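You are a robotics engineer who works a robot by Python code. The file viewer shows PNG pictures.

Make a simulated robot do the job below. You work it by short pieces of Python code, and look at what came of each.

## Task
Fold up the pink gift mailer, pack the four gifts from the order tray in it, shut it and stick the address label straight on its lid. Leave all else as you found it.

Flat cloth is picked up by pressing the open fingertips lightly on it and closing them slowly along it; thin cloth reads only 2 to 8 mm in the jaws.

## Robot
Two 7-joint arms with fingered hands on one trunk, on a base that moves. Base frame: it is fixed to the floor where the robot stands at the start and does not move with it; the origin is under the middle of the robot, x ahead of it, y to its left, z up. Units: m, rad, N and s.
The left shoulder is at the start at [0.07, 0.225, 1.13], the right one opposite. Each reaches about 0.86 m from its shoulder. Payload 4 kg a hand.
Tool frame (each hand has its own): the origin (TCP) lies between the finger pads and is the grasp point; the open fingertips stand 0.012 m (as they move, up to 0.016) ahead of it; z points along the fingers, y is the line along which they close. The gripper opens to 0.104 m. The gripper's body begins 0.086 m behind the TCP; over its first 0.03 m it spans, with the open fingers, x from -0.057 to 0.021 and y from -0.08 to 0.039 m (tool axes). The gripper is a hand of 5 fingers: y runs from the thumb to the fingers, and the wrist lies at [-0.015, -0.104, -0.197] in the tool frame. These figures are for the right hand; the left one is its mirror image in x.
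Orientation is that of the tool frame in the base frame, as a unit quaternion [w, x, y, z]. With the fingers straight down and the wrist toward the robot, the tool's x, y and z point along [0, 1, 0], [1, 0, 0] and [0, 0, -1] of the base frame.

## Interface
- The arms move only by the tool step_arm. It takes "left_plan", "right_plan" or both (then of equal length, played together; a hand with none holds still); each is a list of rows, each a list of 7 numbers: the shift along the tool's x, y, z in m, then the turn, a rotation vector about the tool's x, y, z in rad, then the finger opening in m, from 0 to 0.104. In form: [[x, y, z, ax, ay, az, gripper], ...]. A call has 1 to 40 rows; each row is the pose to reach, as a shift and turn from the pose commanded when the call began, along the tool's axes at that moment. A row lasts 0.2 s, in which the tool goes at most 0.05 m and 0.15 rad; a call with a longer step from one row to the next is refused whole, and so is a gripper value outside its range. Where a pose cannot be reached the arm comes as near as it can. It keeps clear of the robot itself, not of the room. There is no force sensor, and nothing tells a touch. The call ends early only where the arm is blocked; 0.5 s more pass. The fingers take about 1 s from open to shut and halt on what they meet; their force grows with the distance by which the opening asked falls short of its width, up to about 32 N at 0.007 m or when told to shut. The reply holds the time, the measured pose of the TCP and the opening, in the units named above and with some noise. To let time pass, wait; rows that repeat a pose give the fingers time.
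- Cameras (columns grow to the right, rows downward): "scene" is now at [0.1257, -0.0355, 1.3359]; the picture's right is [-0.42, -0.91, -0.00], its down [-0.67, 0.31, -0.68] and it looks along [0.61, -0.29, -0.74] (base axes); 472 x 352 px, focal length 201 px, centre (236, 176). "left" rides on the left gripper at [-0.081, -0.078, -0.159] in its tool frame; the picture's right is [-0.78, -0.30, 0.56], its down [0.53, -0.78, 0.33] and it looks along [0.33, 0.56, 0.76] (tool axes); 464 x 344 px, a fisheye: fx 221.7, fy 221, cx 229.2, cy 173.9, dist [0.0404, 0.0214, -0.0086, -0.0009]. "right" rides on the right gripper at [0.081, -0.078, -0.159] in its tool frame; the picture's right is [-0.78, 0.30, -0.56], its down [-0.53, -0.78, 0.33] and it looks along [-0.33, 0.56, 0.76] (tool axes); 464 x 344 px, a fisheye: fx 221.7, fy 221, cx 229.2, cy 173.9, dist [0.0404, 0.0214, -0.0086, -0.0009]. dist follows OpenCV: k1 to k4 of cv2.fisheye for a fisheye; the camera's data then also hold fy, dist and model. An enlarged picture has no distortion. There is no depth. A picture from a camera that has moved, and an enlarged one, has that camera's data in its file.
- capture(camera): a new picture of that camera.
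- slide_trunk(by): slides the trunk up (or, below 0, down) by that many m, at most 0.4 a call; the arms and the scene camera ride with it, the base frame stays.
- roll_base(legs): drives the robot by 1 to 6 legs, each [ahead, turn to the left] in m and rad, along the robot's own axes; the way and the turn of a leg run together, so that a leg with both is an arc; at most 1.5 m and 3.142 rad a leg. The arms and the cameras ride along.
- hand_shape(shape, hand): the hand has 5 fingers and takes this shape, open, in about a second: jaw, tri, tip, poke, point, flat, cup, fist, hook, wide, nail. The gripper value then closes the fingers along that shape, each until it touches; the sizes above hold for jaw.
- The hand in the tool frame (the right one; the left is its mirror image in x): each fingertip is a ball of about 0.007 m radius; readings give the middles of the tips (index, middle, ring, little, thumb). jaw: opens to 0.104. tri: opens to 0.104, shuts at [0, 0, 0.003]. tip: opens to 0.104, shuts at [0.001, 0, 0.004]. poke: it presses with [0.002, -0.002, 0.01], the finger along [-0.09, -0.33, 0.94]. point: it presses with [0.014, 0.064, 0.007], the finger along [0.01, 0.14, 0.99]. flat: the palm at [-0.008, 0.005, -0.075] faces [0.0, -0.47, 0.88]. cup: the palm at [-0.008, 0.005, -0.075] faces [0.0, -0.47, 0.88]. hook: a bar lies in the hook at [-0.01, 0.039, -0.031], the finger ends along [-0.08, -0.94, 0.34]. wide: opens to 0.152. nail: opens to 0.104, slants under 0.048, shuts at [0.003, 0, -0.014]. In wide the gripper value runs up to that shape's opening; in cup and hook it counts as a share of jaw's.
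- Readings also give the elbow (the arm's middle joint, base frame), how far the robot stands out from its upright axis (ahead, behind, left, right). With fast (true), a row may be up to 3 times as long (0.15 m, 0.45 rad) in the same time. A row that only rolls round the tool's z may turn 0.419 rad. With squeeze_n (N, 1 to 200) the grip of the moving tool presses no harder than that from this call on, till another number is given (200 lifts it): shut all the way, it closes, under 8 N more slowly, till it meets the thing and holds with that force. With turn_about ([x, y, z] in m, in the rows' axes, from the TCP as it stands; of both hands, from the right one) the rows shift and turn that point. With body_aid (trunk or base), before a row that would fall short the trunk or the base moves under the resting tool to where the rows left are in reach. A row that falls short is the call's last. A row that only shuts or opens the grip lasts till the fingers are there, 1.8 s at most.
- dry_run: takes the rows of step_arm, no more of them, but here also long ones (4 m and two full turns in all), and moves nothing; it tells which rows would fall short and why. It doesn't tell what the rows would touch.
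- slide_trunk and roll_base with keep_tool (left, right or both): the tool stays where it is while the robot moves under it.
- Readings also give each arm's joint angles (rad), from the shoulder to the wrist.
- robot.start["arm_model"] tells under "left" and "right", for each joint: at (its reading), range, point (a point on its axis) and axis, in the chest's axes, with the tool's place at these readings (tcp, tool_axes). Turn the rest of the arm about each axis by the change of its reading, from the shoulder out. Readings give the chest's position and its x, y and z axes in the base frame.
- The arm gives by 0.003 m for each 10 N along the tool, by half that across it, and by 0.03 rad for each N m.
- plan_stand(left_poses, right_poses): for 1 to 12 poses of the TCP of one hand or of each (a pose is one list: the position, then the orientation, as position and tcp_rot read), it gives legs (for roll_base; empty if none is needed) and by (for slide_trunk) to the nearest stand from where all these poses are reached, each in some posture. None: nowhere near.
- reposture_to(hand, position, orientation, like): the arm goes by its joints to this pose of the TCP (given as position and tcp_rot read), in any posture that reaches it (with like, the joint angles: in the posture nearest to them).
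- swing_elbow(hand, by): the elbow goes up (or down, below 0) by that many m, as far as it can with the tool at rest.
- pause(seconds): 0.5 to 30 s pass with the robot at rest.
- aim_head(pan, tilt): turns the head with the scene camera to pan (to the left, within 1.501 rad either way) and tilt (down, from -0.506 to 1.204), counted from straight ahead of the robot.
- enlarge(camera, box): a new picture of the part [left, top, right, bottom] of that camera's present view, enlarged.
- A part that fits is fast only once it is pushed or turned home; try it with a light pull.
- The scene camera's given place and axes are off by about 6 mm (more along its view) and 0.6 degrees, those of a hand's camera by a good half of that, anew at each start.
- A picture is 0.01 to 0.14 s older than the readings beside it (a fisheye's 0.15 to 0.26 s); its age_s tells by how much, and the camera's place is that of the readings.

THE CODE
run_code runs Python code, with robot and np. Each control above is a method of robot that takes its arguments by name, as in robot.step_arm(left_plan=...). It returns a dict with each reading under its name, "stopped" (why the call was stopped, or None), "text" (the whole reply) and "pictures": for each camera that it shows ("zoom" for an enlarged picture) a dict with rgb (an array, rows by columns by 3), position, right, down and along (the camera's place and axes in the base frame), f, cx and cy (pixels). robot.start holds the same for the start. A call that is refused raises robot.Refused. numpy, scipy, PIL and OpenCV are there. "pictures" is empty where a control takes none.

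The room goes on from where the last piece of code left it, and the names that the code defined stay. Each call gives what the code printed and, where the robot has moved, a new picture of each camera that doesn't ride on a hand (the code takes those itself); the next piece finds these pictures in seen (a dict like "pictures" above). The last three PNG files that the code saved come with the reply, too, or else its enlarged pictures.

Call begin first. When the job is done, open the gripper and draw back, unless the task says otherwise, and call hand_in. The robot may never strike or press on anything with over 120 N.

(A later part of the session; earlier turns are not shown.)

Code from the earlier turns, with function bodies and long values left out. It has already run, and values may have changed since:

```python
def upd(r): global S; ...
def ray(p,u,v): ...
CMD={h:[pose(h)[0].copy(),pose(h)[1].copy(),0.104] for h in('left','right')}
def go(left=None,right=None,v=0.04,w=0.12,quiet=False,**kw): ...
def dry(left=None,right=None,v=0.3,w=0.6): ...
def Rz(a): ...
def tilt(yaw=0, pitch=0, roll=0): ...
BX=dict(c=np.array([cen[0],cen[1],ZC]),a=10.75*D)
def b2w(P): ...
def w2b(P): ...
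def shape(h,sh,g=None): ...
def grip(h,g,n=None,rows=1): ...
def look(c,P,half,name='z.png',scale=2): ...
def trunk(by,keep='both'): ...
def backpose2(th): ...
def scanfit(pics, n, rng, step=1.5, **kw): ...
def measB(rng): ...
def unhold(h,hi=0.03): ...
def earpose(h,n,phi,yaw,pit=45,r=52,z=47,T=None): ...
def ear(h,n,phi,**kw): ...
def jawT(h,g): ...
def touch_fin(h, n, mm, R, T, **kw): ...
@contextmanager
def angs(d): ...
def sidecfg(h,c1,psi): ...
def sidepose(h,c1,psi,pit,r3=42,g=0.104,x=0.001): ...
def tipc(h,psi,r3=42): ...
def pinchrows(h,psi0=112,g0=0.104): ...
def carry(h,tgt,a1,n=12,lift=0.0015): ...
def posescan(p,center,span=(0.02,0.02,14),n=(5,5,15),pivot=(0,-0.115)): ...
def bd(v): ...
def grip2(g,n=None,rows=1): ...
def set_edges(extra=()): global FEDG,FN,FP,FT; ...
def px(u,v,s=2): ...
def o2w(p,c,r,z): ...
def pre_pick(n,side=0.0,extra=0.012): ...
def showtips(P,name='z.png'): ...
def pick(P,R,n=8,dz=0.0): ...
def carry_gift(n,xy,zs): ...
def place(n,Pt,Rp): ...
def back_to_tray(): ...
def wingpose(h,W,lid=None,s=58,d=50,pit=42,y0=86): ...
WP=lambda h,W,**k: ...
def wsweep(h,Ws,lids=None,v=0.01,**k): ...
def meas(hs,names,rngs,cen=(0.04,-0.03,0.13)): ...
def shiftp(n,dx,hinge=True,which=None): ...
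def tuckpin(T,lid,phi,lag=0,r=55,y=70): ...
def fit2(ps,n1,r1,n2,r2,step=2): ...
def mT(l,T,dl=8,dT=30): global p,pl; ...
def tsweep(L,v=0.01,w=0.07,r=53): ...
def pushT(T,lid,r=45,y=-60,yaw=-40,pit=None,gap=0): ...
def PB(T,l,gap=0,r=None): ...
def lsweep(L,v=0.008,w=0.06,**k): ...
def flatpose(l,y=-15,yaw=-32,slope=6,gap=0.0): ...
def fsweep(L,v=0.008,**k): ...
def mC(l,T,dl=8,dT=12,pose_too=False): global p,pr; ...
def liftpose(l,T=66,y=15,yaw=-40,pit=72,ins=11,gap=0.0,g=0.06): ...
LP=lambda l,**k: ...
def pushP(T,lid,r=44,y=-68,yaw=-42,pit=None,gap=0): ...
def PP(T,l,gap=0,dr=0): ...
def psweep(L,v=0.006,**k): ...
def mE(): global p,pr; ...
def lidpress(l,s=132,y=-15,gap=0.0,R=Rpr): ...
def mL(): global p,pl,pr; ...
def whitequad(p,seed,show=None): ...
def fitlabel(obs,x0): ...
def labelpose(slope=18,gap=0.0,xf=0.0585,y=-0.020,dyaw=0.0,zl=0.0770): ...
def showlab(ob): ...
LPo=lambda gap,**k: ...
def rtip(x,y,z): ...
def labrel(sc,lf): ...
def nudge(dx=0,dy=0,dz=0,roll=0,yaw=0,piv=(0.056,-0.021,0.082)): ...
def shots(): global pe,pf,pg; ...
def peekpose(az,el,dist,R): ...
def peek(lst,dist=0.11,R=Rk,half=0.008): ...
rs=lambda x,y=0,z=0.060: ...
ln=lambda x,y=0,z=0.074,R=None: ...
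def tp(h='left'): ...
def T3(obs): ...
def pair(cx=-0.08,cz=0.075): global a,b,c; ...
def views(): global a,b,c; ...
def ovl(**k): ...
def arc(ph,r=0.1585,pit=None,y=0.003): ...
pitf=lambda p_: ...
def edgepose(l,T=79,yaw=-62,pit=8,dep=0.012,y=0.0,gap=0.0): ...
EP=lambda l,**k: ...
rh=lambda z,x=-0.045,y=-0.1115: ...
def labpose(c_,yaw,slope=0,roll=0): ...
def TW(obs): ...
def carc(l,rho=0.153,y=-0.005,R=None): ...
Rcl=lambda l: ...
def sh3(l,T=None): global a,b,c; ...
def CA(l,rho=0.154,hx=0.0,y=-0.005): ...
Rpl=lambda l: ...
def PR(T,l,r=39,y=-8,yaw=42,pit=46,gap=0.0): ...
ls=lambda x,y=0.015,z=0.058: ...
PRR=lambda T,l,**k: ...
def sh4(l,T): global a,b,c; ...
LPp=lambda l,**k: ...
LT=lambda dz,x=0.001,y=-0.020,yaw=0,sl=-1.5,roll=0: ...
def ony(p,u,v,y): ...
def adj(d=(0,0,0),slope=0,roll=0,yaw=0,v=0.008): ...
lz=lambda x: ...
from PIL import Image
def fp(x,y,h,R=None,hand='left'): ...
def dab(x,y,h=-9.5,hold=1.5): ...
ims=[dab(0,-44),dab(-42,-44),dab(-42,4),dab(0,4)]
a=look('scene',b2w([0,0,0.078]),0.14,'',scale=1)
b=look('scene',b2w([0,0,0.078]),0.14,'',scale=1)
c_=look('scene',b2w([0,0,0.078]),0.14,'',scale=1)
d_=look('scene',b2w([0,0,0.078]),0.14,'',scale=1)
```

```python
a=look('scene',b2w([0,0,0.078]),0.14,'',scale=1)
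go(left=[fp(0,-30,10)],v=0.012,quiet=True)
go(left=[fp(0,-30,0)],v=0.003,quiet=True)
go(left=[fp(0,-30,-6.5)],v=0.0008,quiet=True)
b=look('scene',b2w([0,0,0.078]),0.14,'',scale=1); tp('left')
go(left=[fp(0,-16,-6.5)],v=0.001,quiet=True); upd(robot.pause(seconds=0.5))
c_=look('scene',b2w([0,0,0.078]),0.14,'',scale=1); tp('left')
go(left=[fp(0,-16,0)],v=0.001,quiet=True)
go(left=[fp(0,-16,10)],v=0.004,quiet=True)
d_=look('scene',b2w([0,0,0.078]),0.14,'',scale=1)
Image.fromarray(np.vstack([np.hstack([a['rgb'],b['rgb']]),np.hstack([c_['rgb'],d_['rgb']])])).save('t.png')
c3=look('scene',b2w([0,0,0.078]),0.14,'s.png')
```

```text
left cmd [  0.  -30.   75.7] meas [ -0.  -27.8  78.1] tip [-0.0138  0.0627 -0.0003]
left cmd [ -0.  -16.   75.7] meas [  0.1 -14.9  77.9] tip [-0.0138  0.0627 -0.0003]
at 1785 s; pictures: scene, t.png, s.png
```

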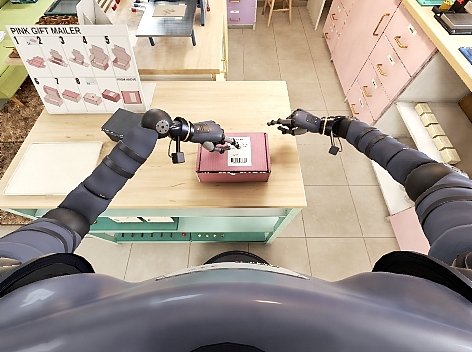

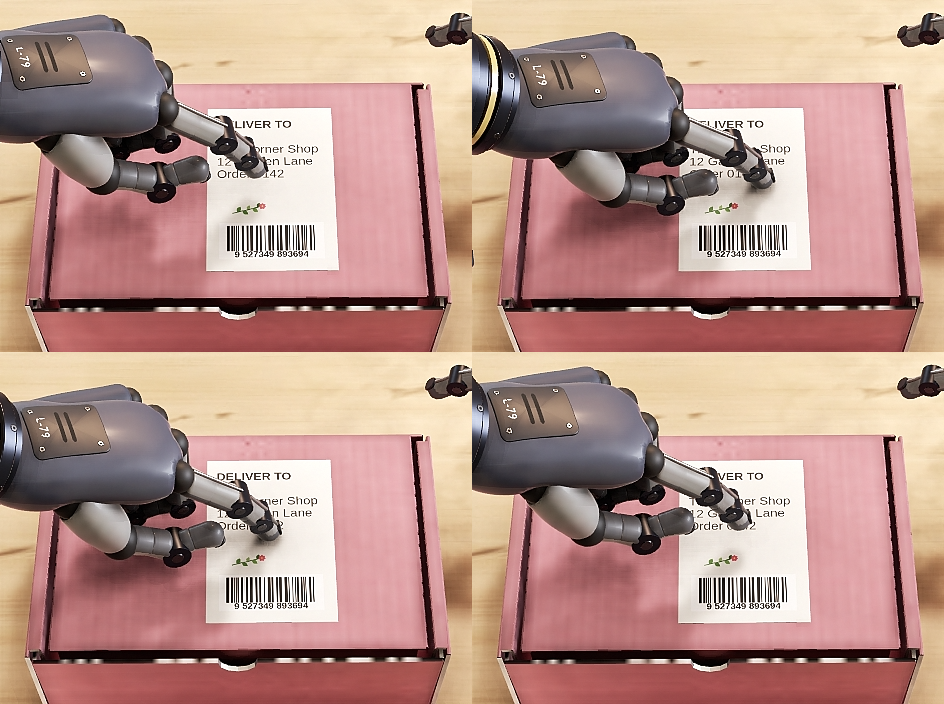

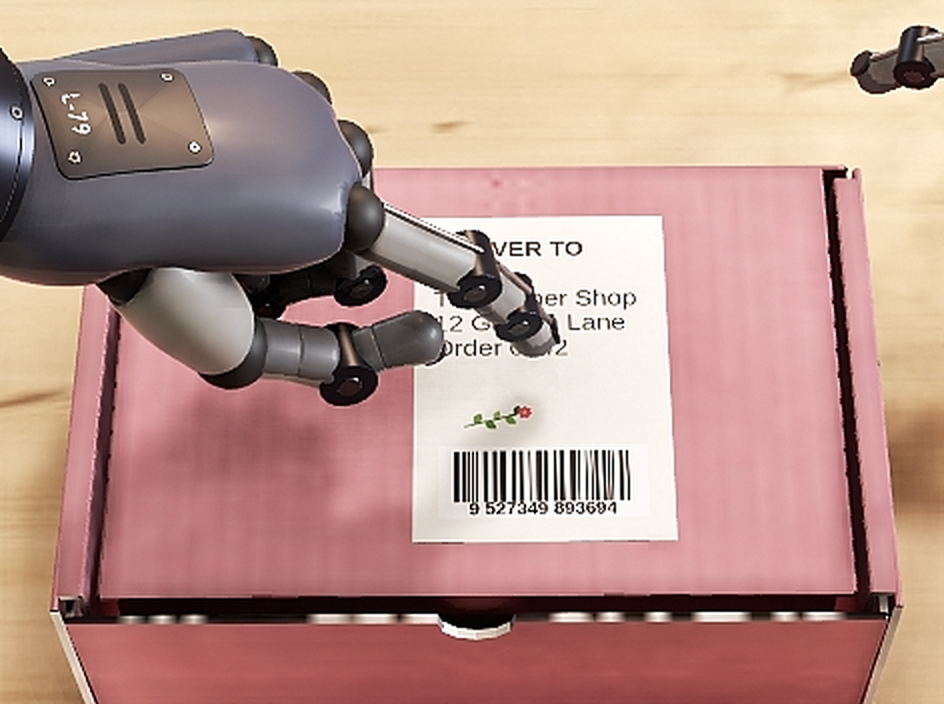

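```python
PL,RL,_=CMD['left']; PR,RR,_=CMD['right']
go(left=[(PL+np.array([0,0,0.10]),RL)],right=[(PR+np.array([0,-0.02,0.10]),RR)],v=0.015)
c3=look('scene',b2w([0,0,0.06]),0.16,'s.png')
c=look('right',b2w([0,0,0.06]),0.16,'r.png')
c2=look('left',b2w([0,0,0.06]),0.16,'l.png')
```

```text
left pos [ 0.6147 -0.0112  1.0014] err [-0.0012 -0.0002  0.0001] rot err 0.001 gap 0.0001 elbow [0.38 0.32 1.04] q [ 0.62  0.53 -0.61  1.92  1.19 -1.26 -0.39]
right pos [ 0.7321 -0.2552  0.9568] err [-0.0027 -0.0017  0.001 ] rot err 0.011 gap 0.0962 elbow [ 0.39 -0.52  1.13] q [ 0.93  0.84 -1.2   1.16 -0.42  0.9   1.4 ]
at 1787 s; pictures: scene, s.png, r.png, l.png
```

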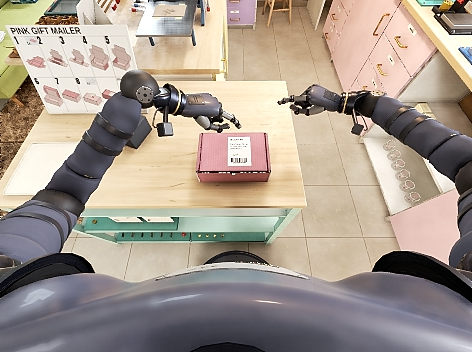

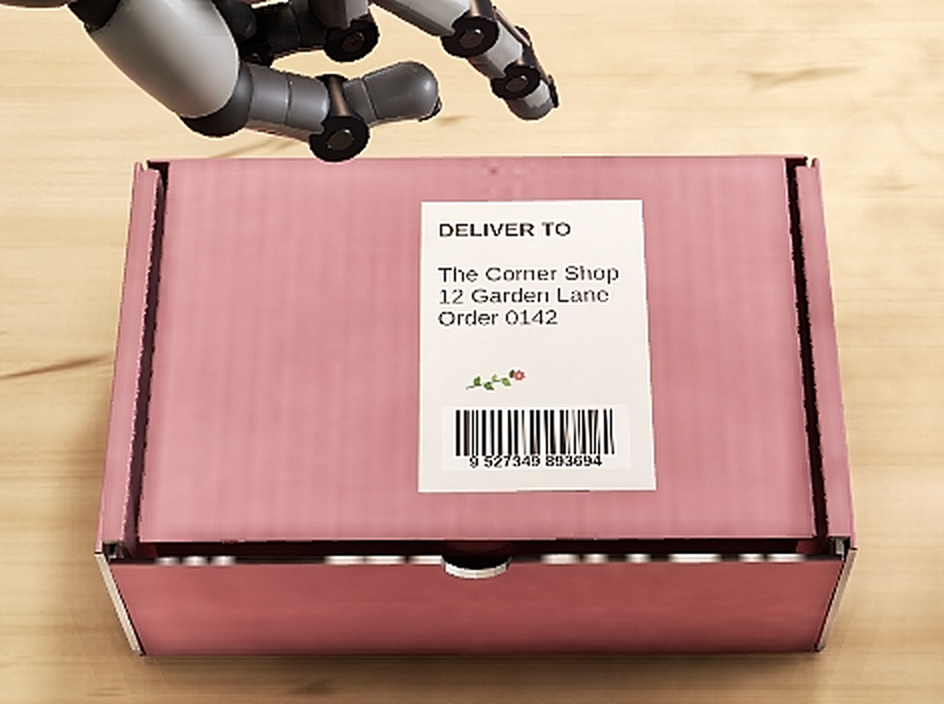

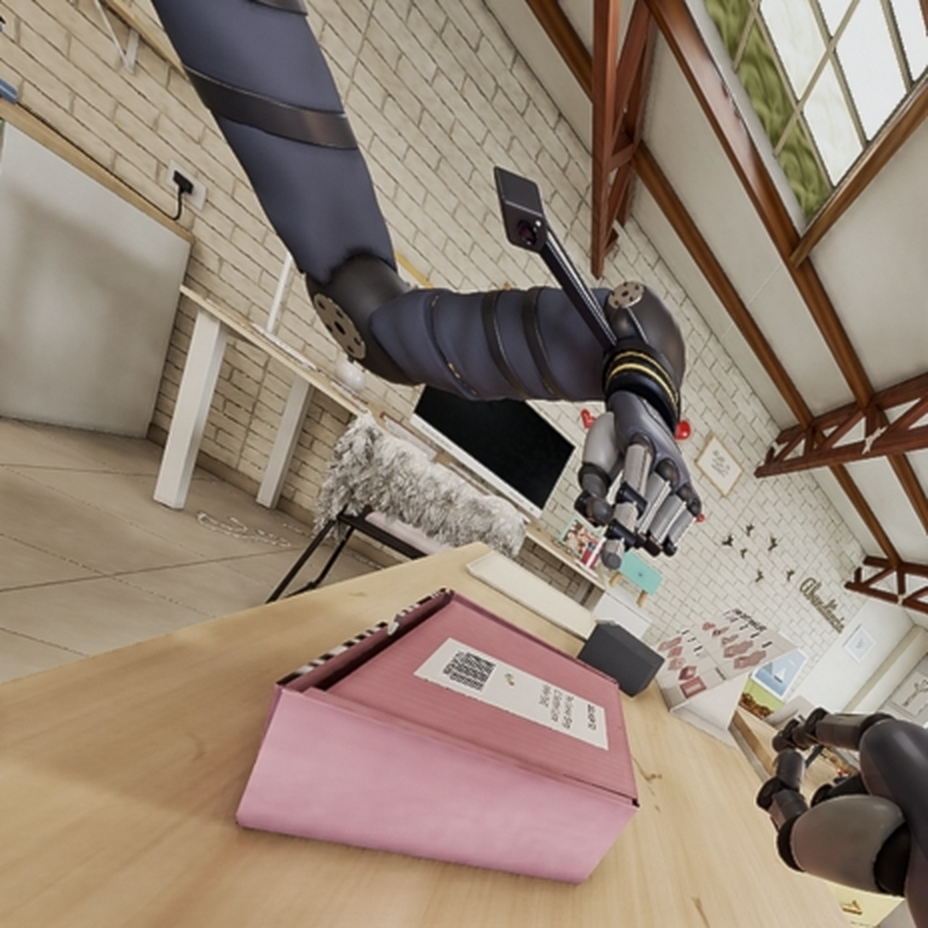

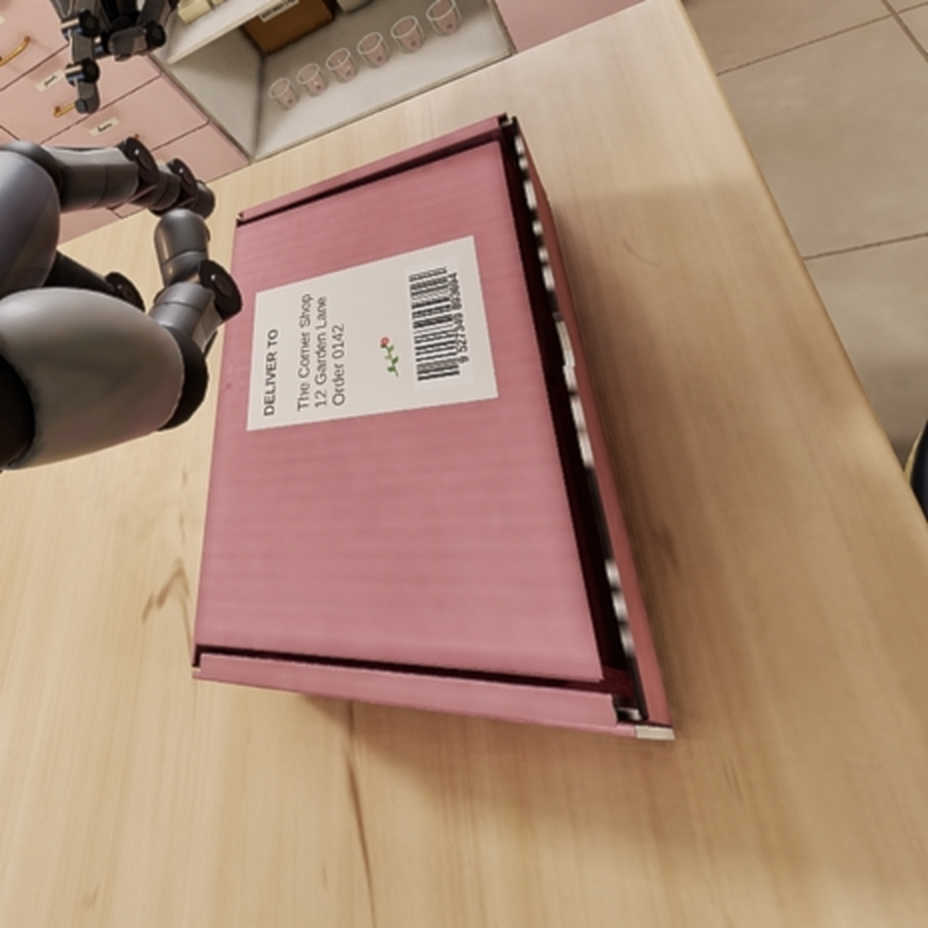

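```python
def onlid(p,u,v):
    o,d=ray(p,*px(u,v)); ob=w2b(o)*1000; db=Rz(-BX['a'])@d; z=75
    for _ in range(4):
        q=ob+db*(z-ob[2])/db[2]; z=lz(q[0])
    return q
Lc=[onlid(c3,*uv) for uv in [(421,201),(641,199),(656,490),(419,491)]]
Dc=[onlid(c3,*uv) for uv in [(168,158),(786,156),(815,539),(138,541)]]
ang=lambda a,b: np.degrees(np.arctan2((b-a)[1],(b-a)[0]))
print(np.round(Lc,1),np.round(Dc,1))
print('label',[round(ang(Lc[i],Lc[j]),2) for i,j in[(3,0),(2,1),(1,0),(2,3)]],'lid',[round(ang(Dc[i],Dc[j]),2) for i,j in[(3,0),(2,1),(1,0),(2,3)]])
print('offset',(np.mean(Lc,0)-np.mean(Dc,0)).round(1))
TL=(np.array([0.50,0.17,1.06]),tilt(-35,25)); TR=(np.array([0.52,-0.33,1.06]),tilt(35,25))
r=dry(left=[TL],right=[TR],v=0.03,w=0.1)
```

```text
[[ 54.9  19.4  75.8]
 [ 54.9 -56.1  75.8]
 [-58.8 -56.6  72.8]
 [-58.4  18.9  72.8]] [[  74.1  107.5   76.3]
 [  72.6 -107.1   76.3]
 [ -76.8 -106.    72.4]
 [ -75.5  107.3   72.4]]
label [np.float64(0.24), np.float64(0.26), np.float64(90.03), np.float64(89.71)] lid [np.float64(0.05), np.float64(-0.44), np.float64(89.62), np.float64(89.64)]
offset [ -0.5 -19.   -0. ]
left hand would fall short: row 8, 9 (row 8: joint 4 at its end (1 is at the shoulder); short by 0.008 m and 0.017 rad; the last pose is in reach with the trunk moved by 0.05 m; with body_aid the robot looks for a place from which the rows are in reach)
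left fingertips at the last pose, as now bent (base frame): [[0.55, -0.055, 1.086], [0.518, 0.03, 1.109], [0.528, 0.043, 1.113], [0.536, 0.051, 1.117], [0.523, -0.025, 1.098]]
right fingertips at the last pose, as now bent (base frame): [[0.432, -0.451, 1.087], [0.354, -0.499, 1.111], [0.354, -0.514, 1.114], [0.355, -0.526, 1.118], [0.392, -0.459, 1.097]]
at 1787 s; pictures: scene
```

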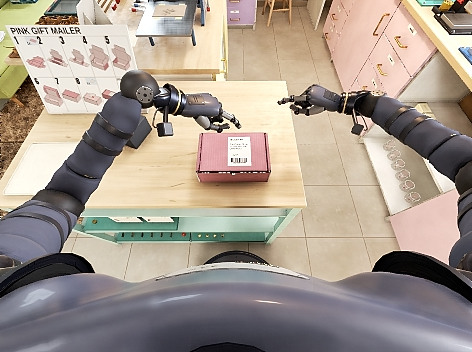

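```python
TL=(np.array([0.55,0.19,1.05]),tilt(-30,30)); TR=(np.array([0.55,-0.33,1.05]),tilt(30,30))
r=dry(left=[TL],right=[TR],v=0.03,w=0.1)
if 'every row is in reach' in r['text']:
    go(left=[TL],right=[TR],v=0.02,w=0.08)
    shape('left','jaw'); shape('right','jaw')
    grip('left',0.104); grip('right',0.104)
    upd(robot.pause(seconds=10))
    c3=look('scene',b2w([0,0,0.06]),0.16,'s.png')
    r=robot.enlarge(camera='scene',box=[0,15,330,260])
    im=Image.fromarray(r['pictures']['zoom']['rgb']); im.resize((im.width*2,im.height*2),Image.LANCZOS).save('p2.png')
```

```text
every row is in reach
left fingertips at the last pose, as now bent (base frame): [[0.607, -0.048, 1.081], [0.567, 0.034, 1.096], [0.575, 0.048, 1.1], [0.582, 0.058, 1.103], [0.577, -0.02, 1.089]]
right fingertips at the last pose, as now bent (base frame): [[0.46, -0.466, 1.082], [0.377, -0.507, 1.098], [0.375, -0.523, 1.101], [0.375, -0.535, 1.104], [0.42, -0.47, 1.089]]
left pos [0.55   0.1898 1.0495] err [-0.     -0.0002 -0.0005] rot err 0.004 gap 0.0001 elbow [0.13 0.41 1.06] q [-0.39  0.82  0.35  2.44  1.08 -0.82 -0.08]
right pos [ 0.5472 -0.3312  1.0503] err [-0.0028 -0.0012  0.0003] rot err 0.009 gap 0.0962 elbow [ 0.17 -0.61  1.3 ] q [ 0.78  1.76 -1.26  2.41 -0.28 -0.2   1.65]
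left jaw [[-0.0059, 0.0575, 0.0032], [0.011, 0.0493, 0.0038], [0.027, 0.0551, 0.0023], [0.0436, 0.0456, -0.014], [-0.0029, -0.0552, 0.0031]] 0.0943
right jaw [[0.0061, 0.057, 0.0026], [-0.0107, 0.0549, 0.0057], [-0.0267, 0.0503, 0.0023], [-0.0443, 0.0477, -0.0149], [0.0012, -0.0535, 0.0025]] 0.0956
left gap 0.0981 [[-0.0059, 0.0575, 0.0032], [0.0106, 0.059, 0.0041], [0.0274, 0.0599, 0.0], [0.0433, 0.0567, -0.0191], [0.0003, -0.0581, 0.0023]]
right gap 0.0987 [[0.0058, 0.0586, 0.0034], [-0.0112, 0.0578, 0.0038], [-0.0281, 0.0584, 0.0017], [-0.0426, 0.0548, -0.0191], [-0.0005, -0.0595, 0.0025]]
at 1803 s; pictures: scene, s.png, p2.png
```

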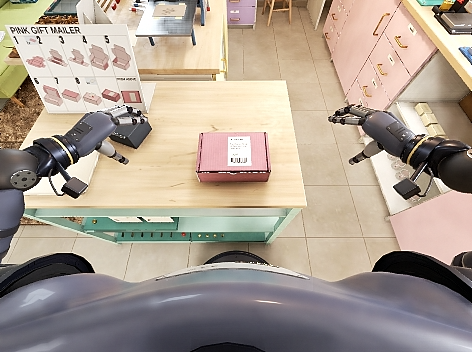

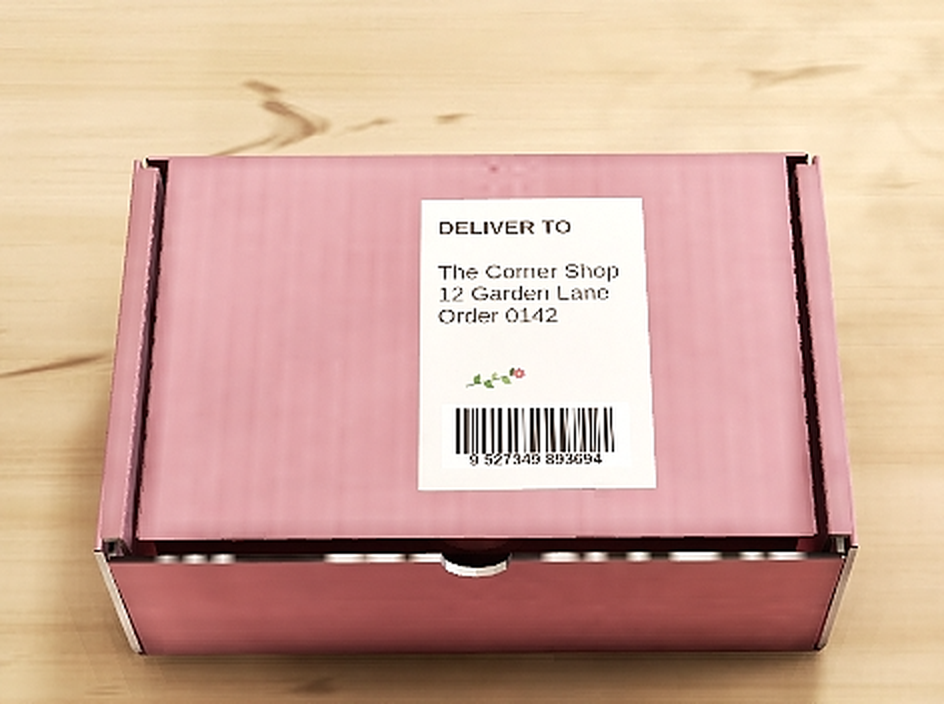

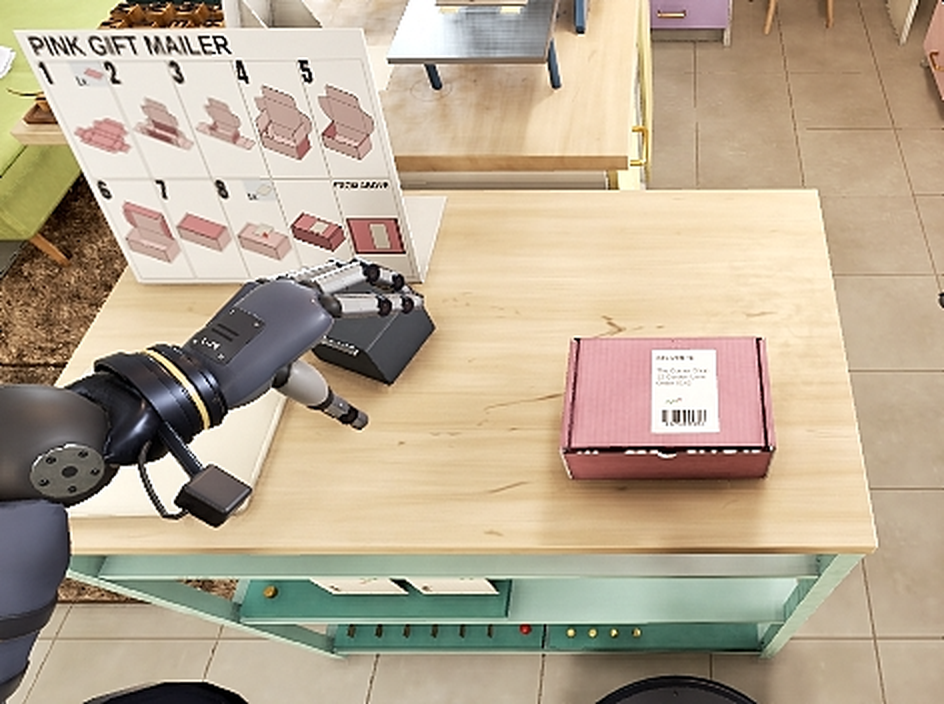

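```python
import cv2
A=[look('scene',b2w([0,0,0.06]),0.16,'',scale=1)['rgb']]
for k in range(2):
    upd(robot.pause(seconds=30)); A.append(look('scene',b2w([0,0,0.06]),0.16,'',scale=1)['rgb'])
g=[cv2.cvtColor(a,cv2.COLOR_RGB2GRAY).astype(np.float32) for a in A]
for nm,(x0,y0,x1,y1) in {'label':(195,185,340,255),'wood':(90,20,250,70),'frontwall':(40,272,440,340)}.items():
    w=cv2.createHanningWindow((x1-x0,y1-y0),cv2.CV_32F)
    print(nm,[np.round(cv2.phaseCorrelate(g[0][y0:y1,x0:x1].copy(),gg[y0:y1,x0:x1].copy(),w)[0],2) for gg in g[1:]])
c3=look('scene',b2w([0,0,0.06]),0.16,'s.png')
c=look('right',b2w([0,0,0.05]),0.15,'r.png')
c2=look('left',b2w([0,0,0.05]),0.15,'l.png')
```

```text
label [array([0., 0.]), array([-0.,  0.])]
wood [array([-0.03,  0.05]), array([0.  , 0.06])]
frontwall [array([-0.,  0.]), array([-0.04, -0.  ])]
at 1863 s; pictures: scene, s.png, r.png, l.png
```

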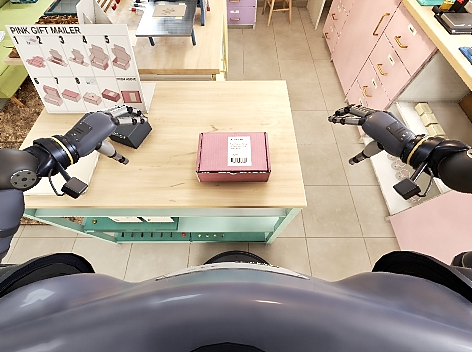

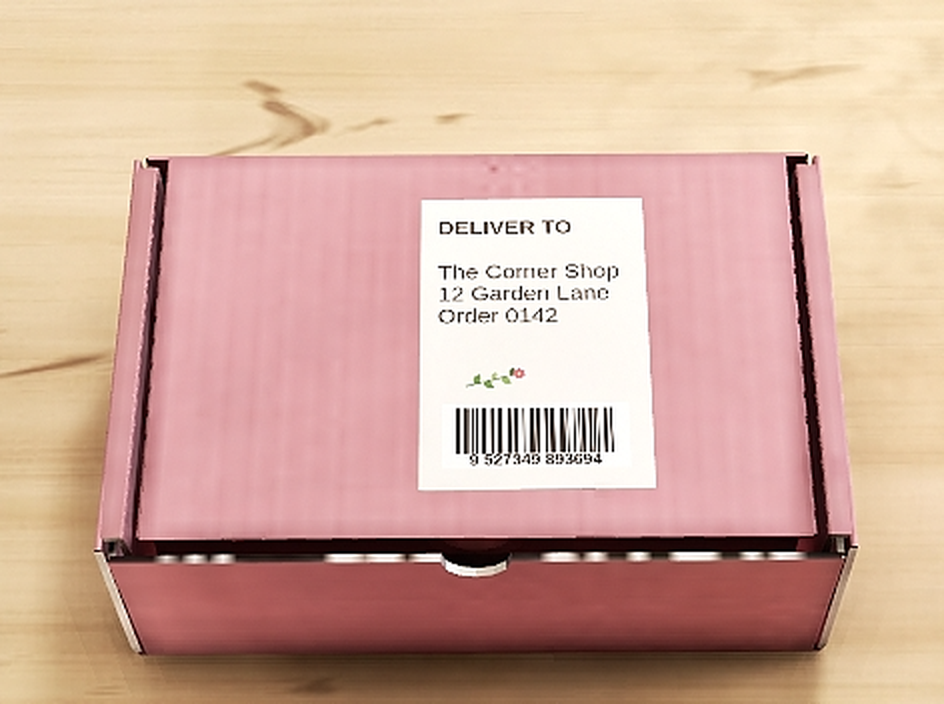

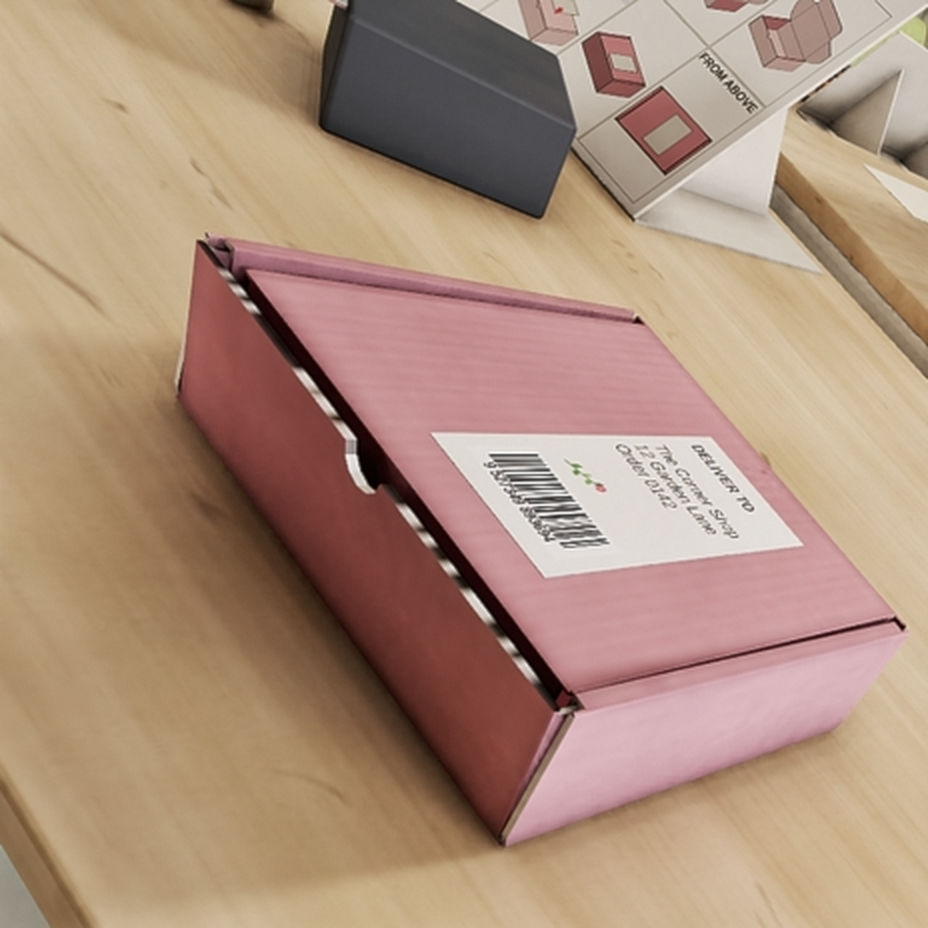

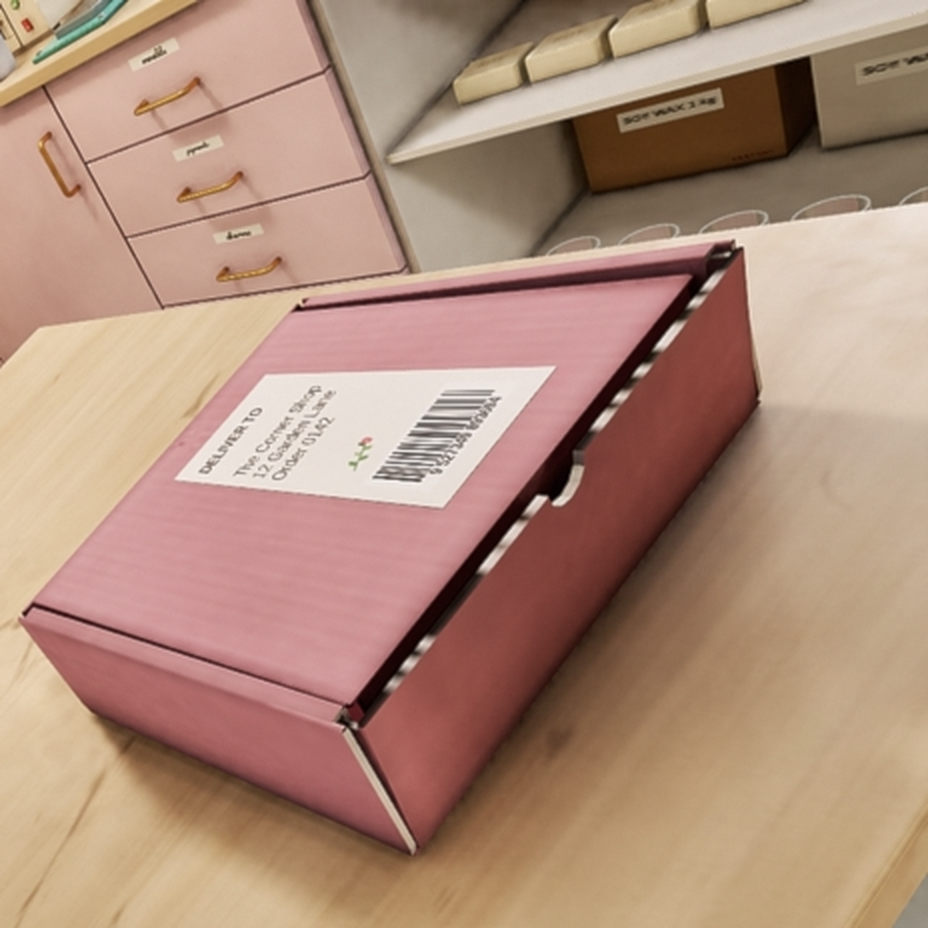

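Request:
hand_in()

```text
Handed in.
```

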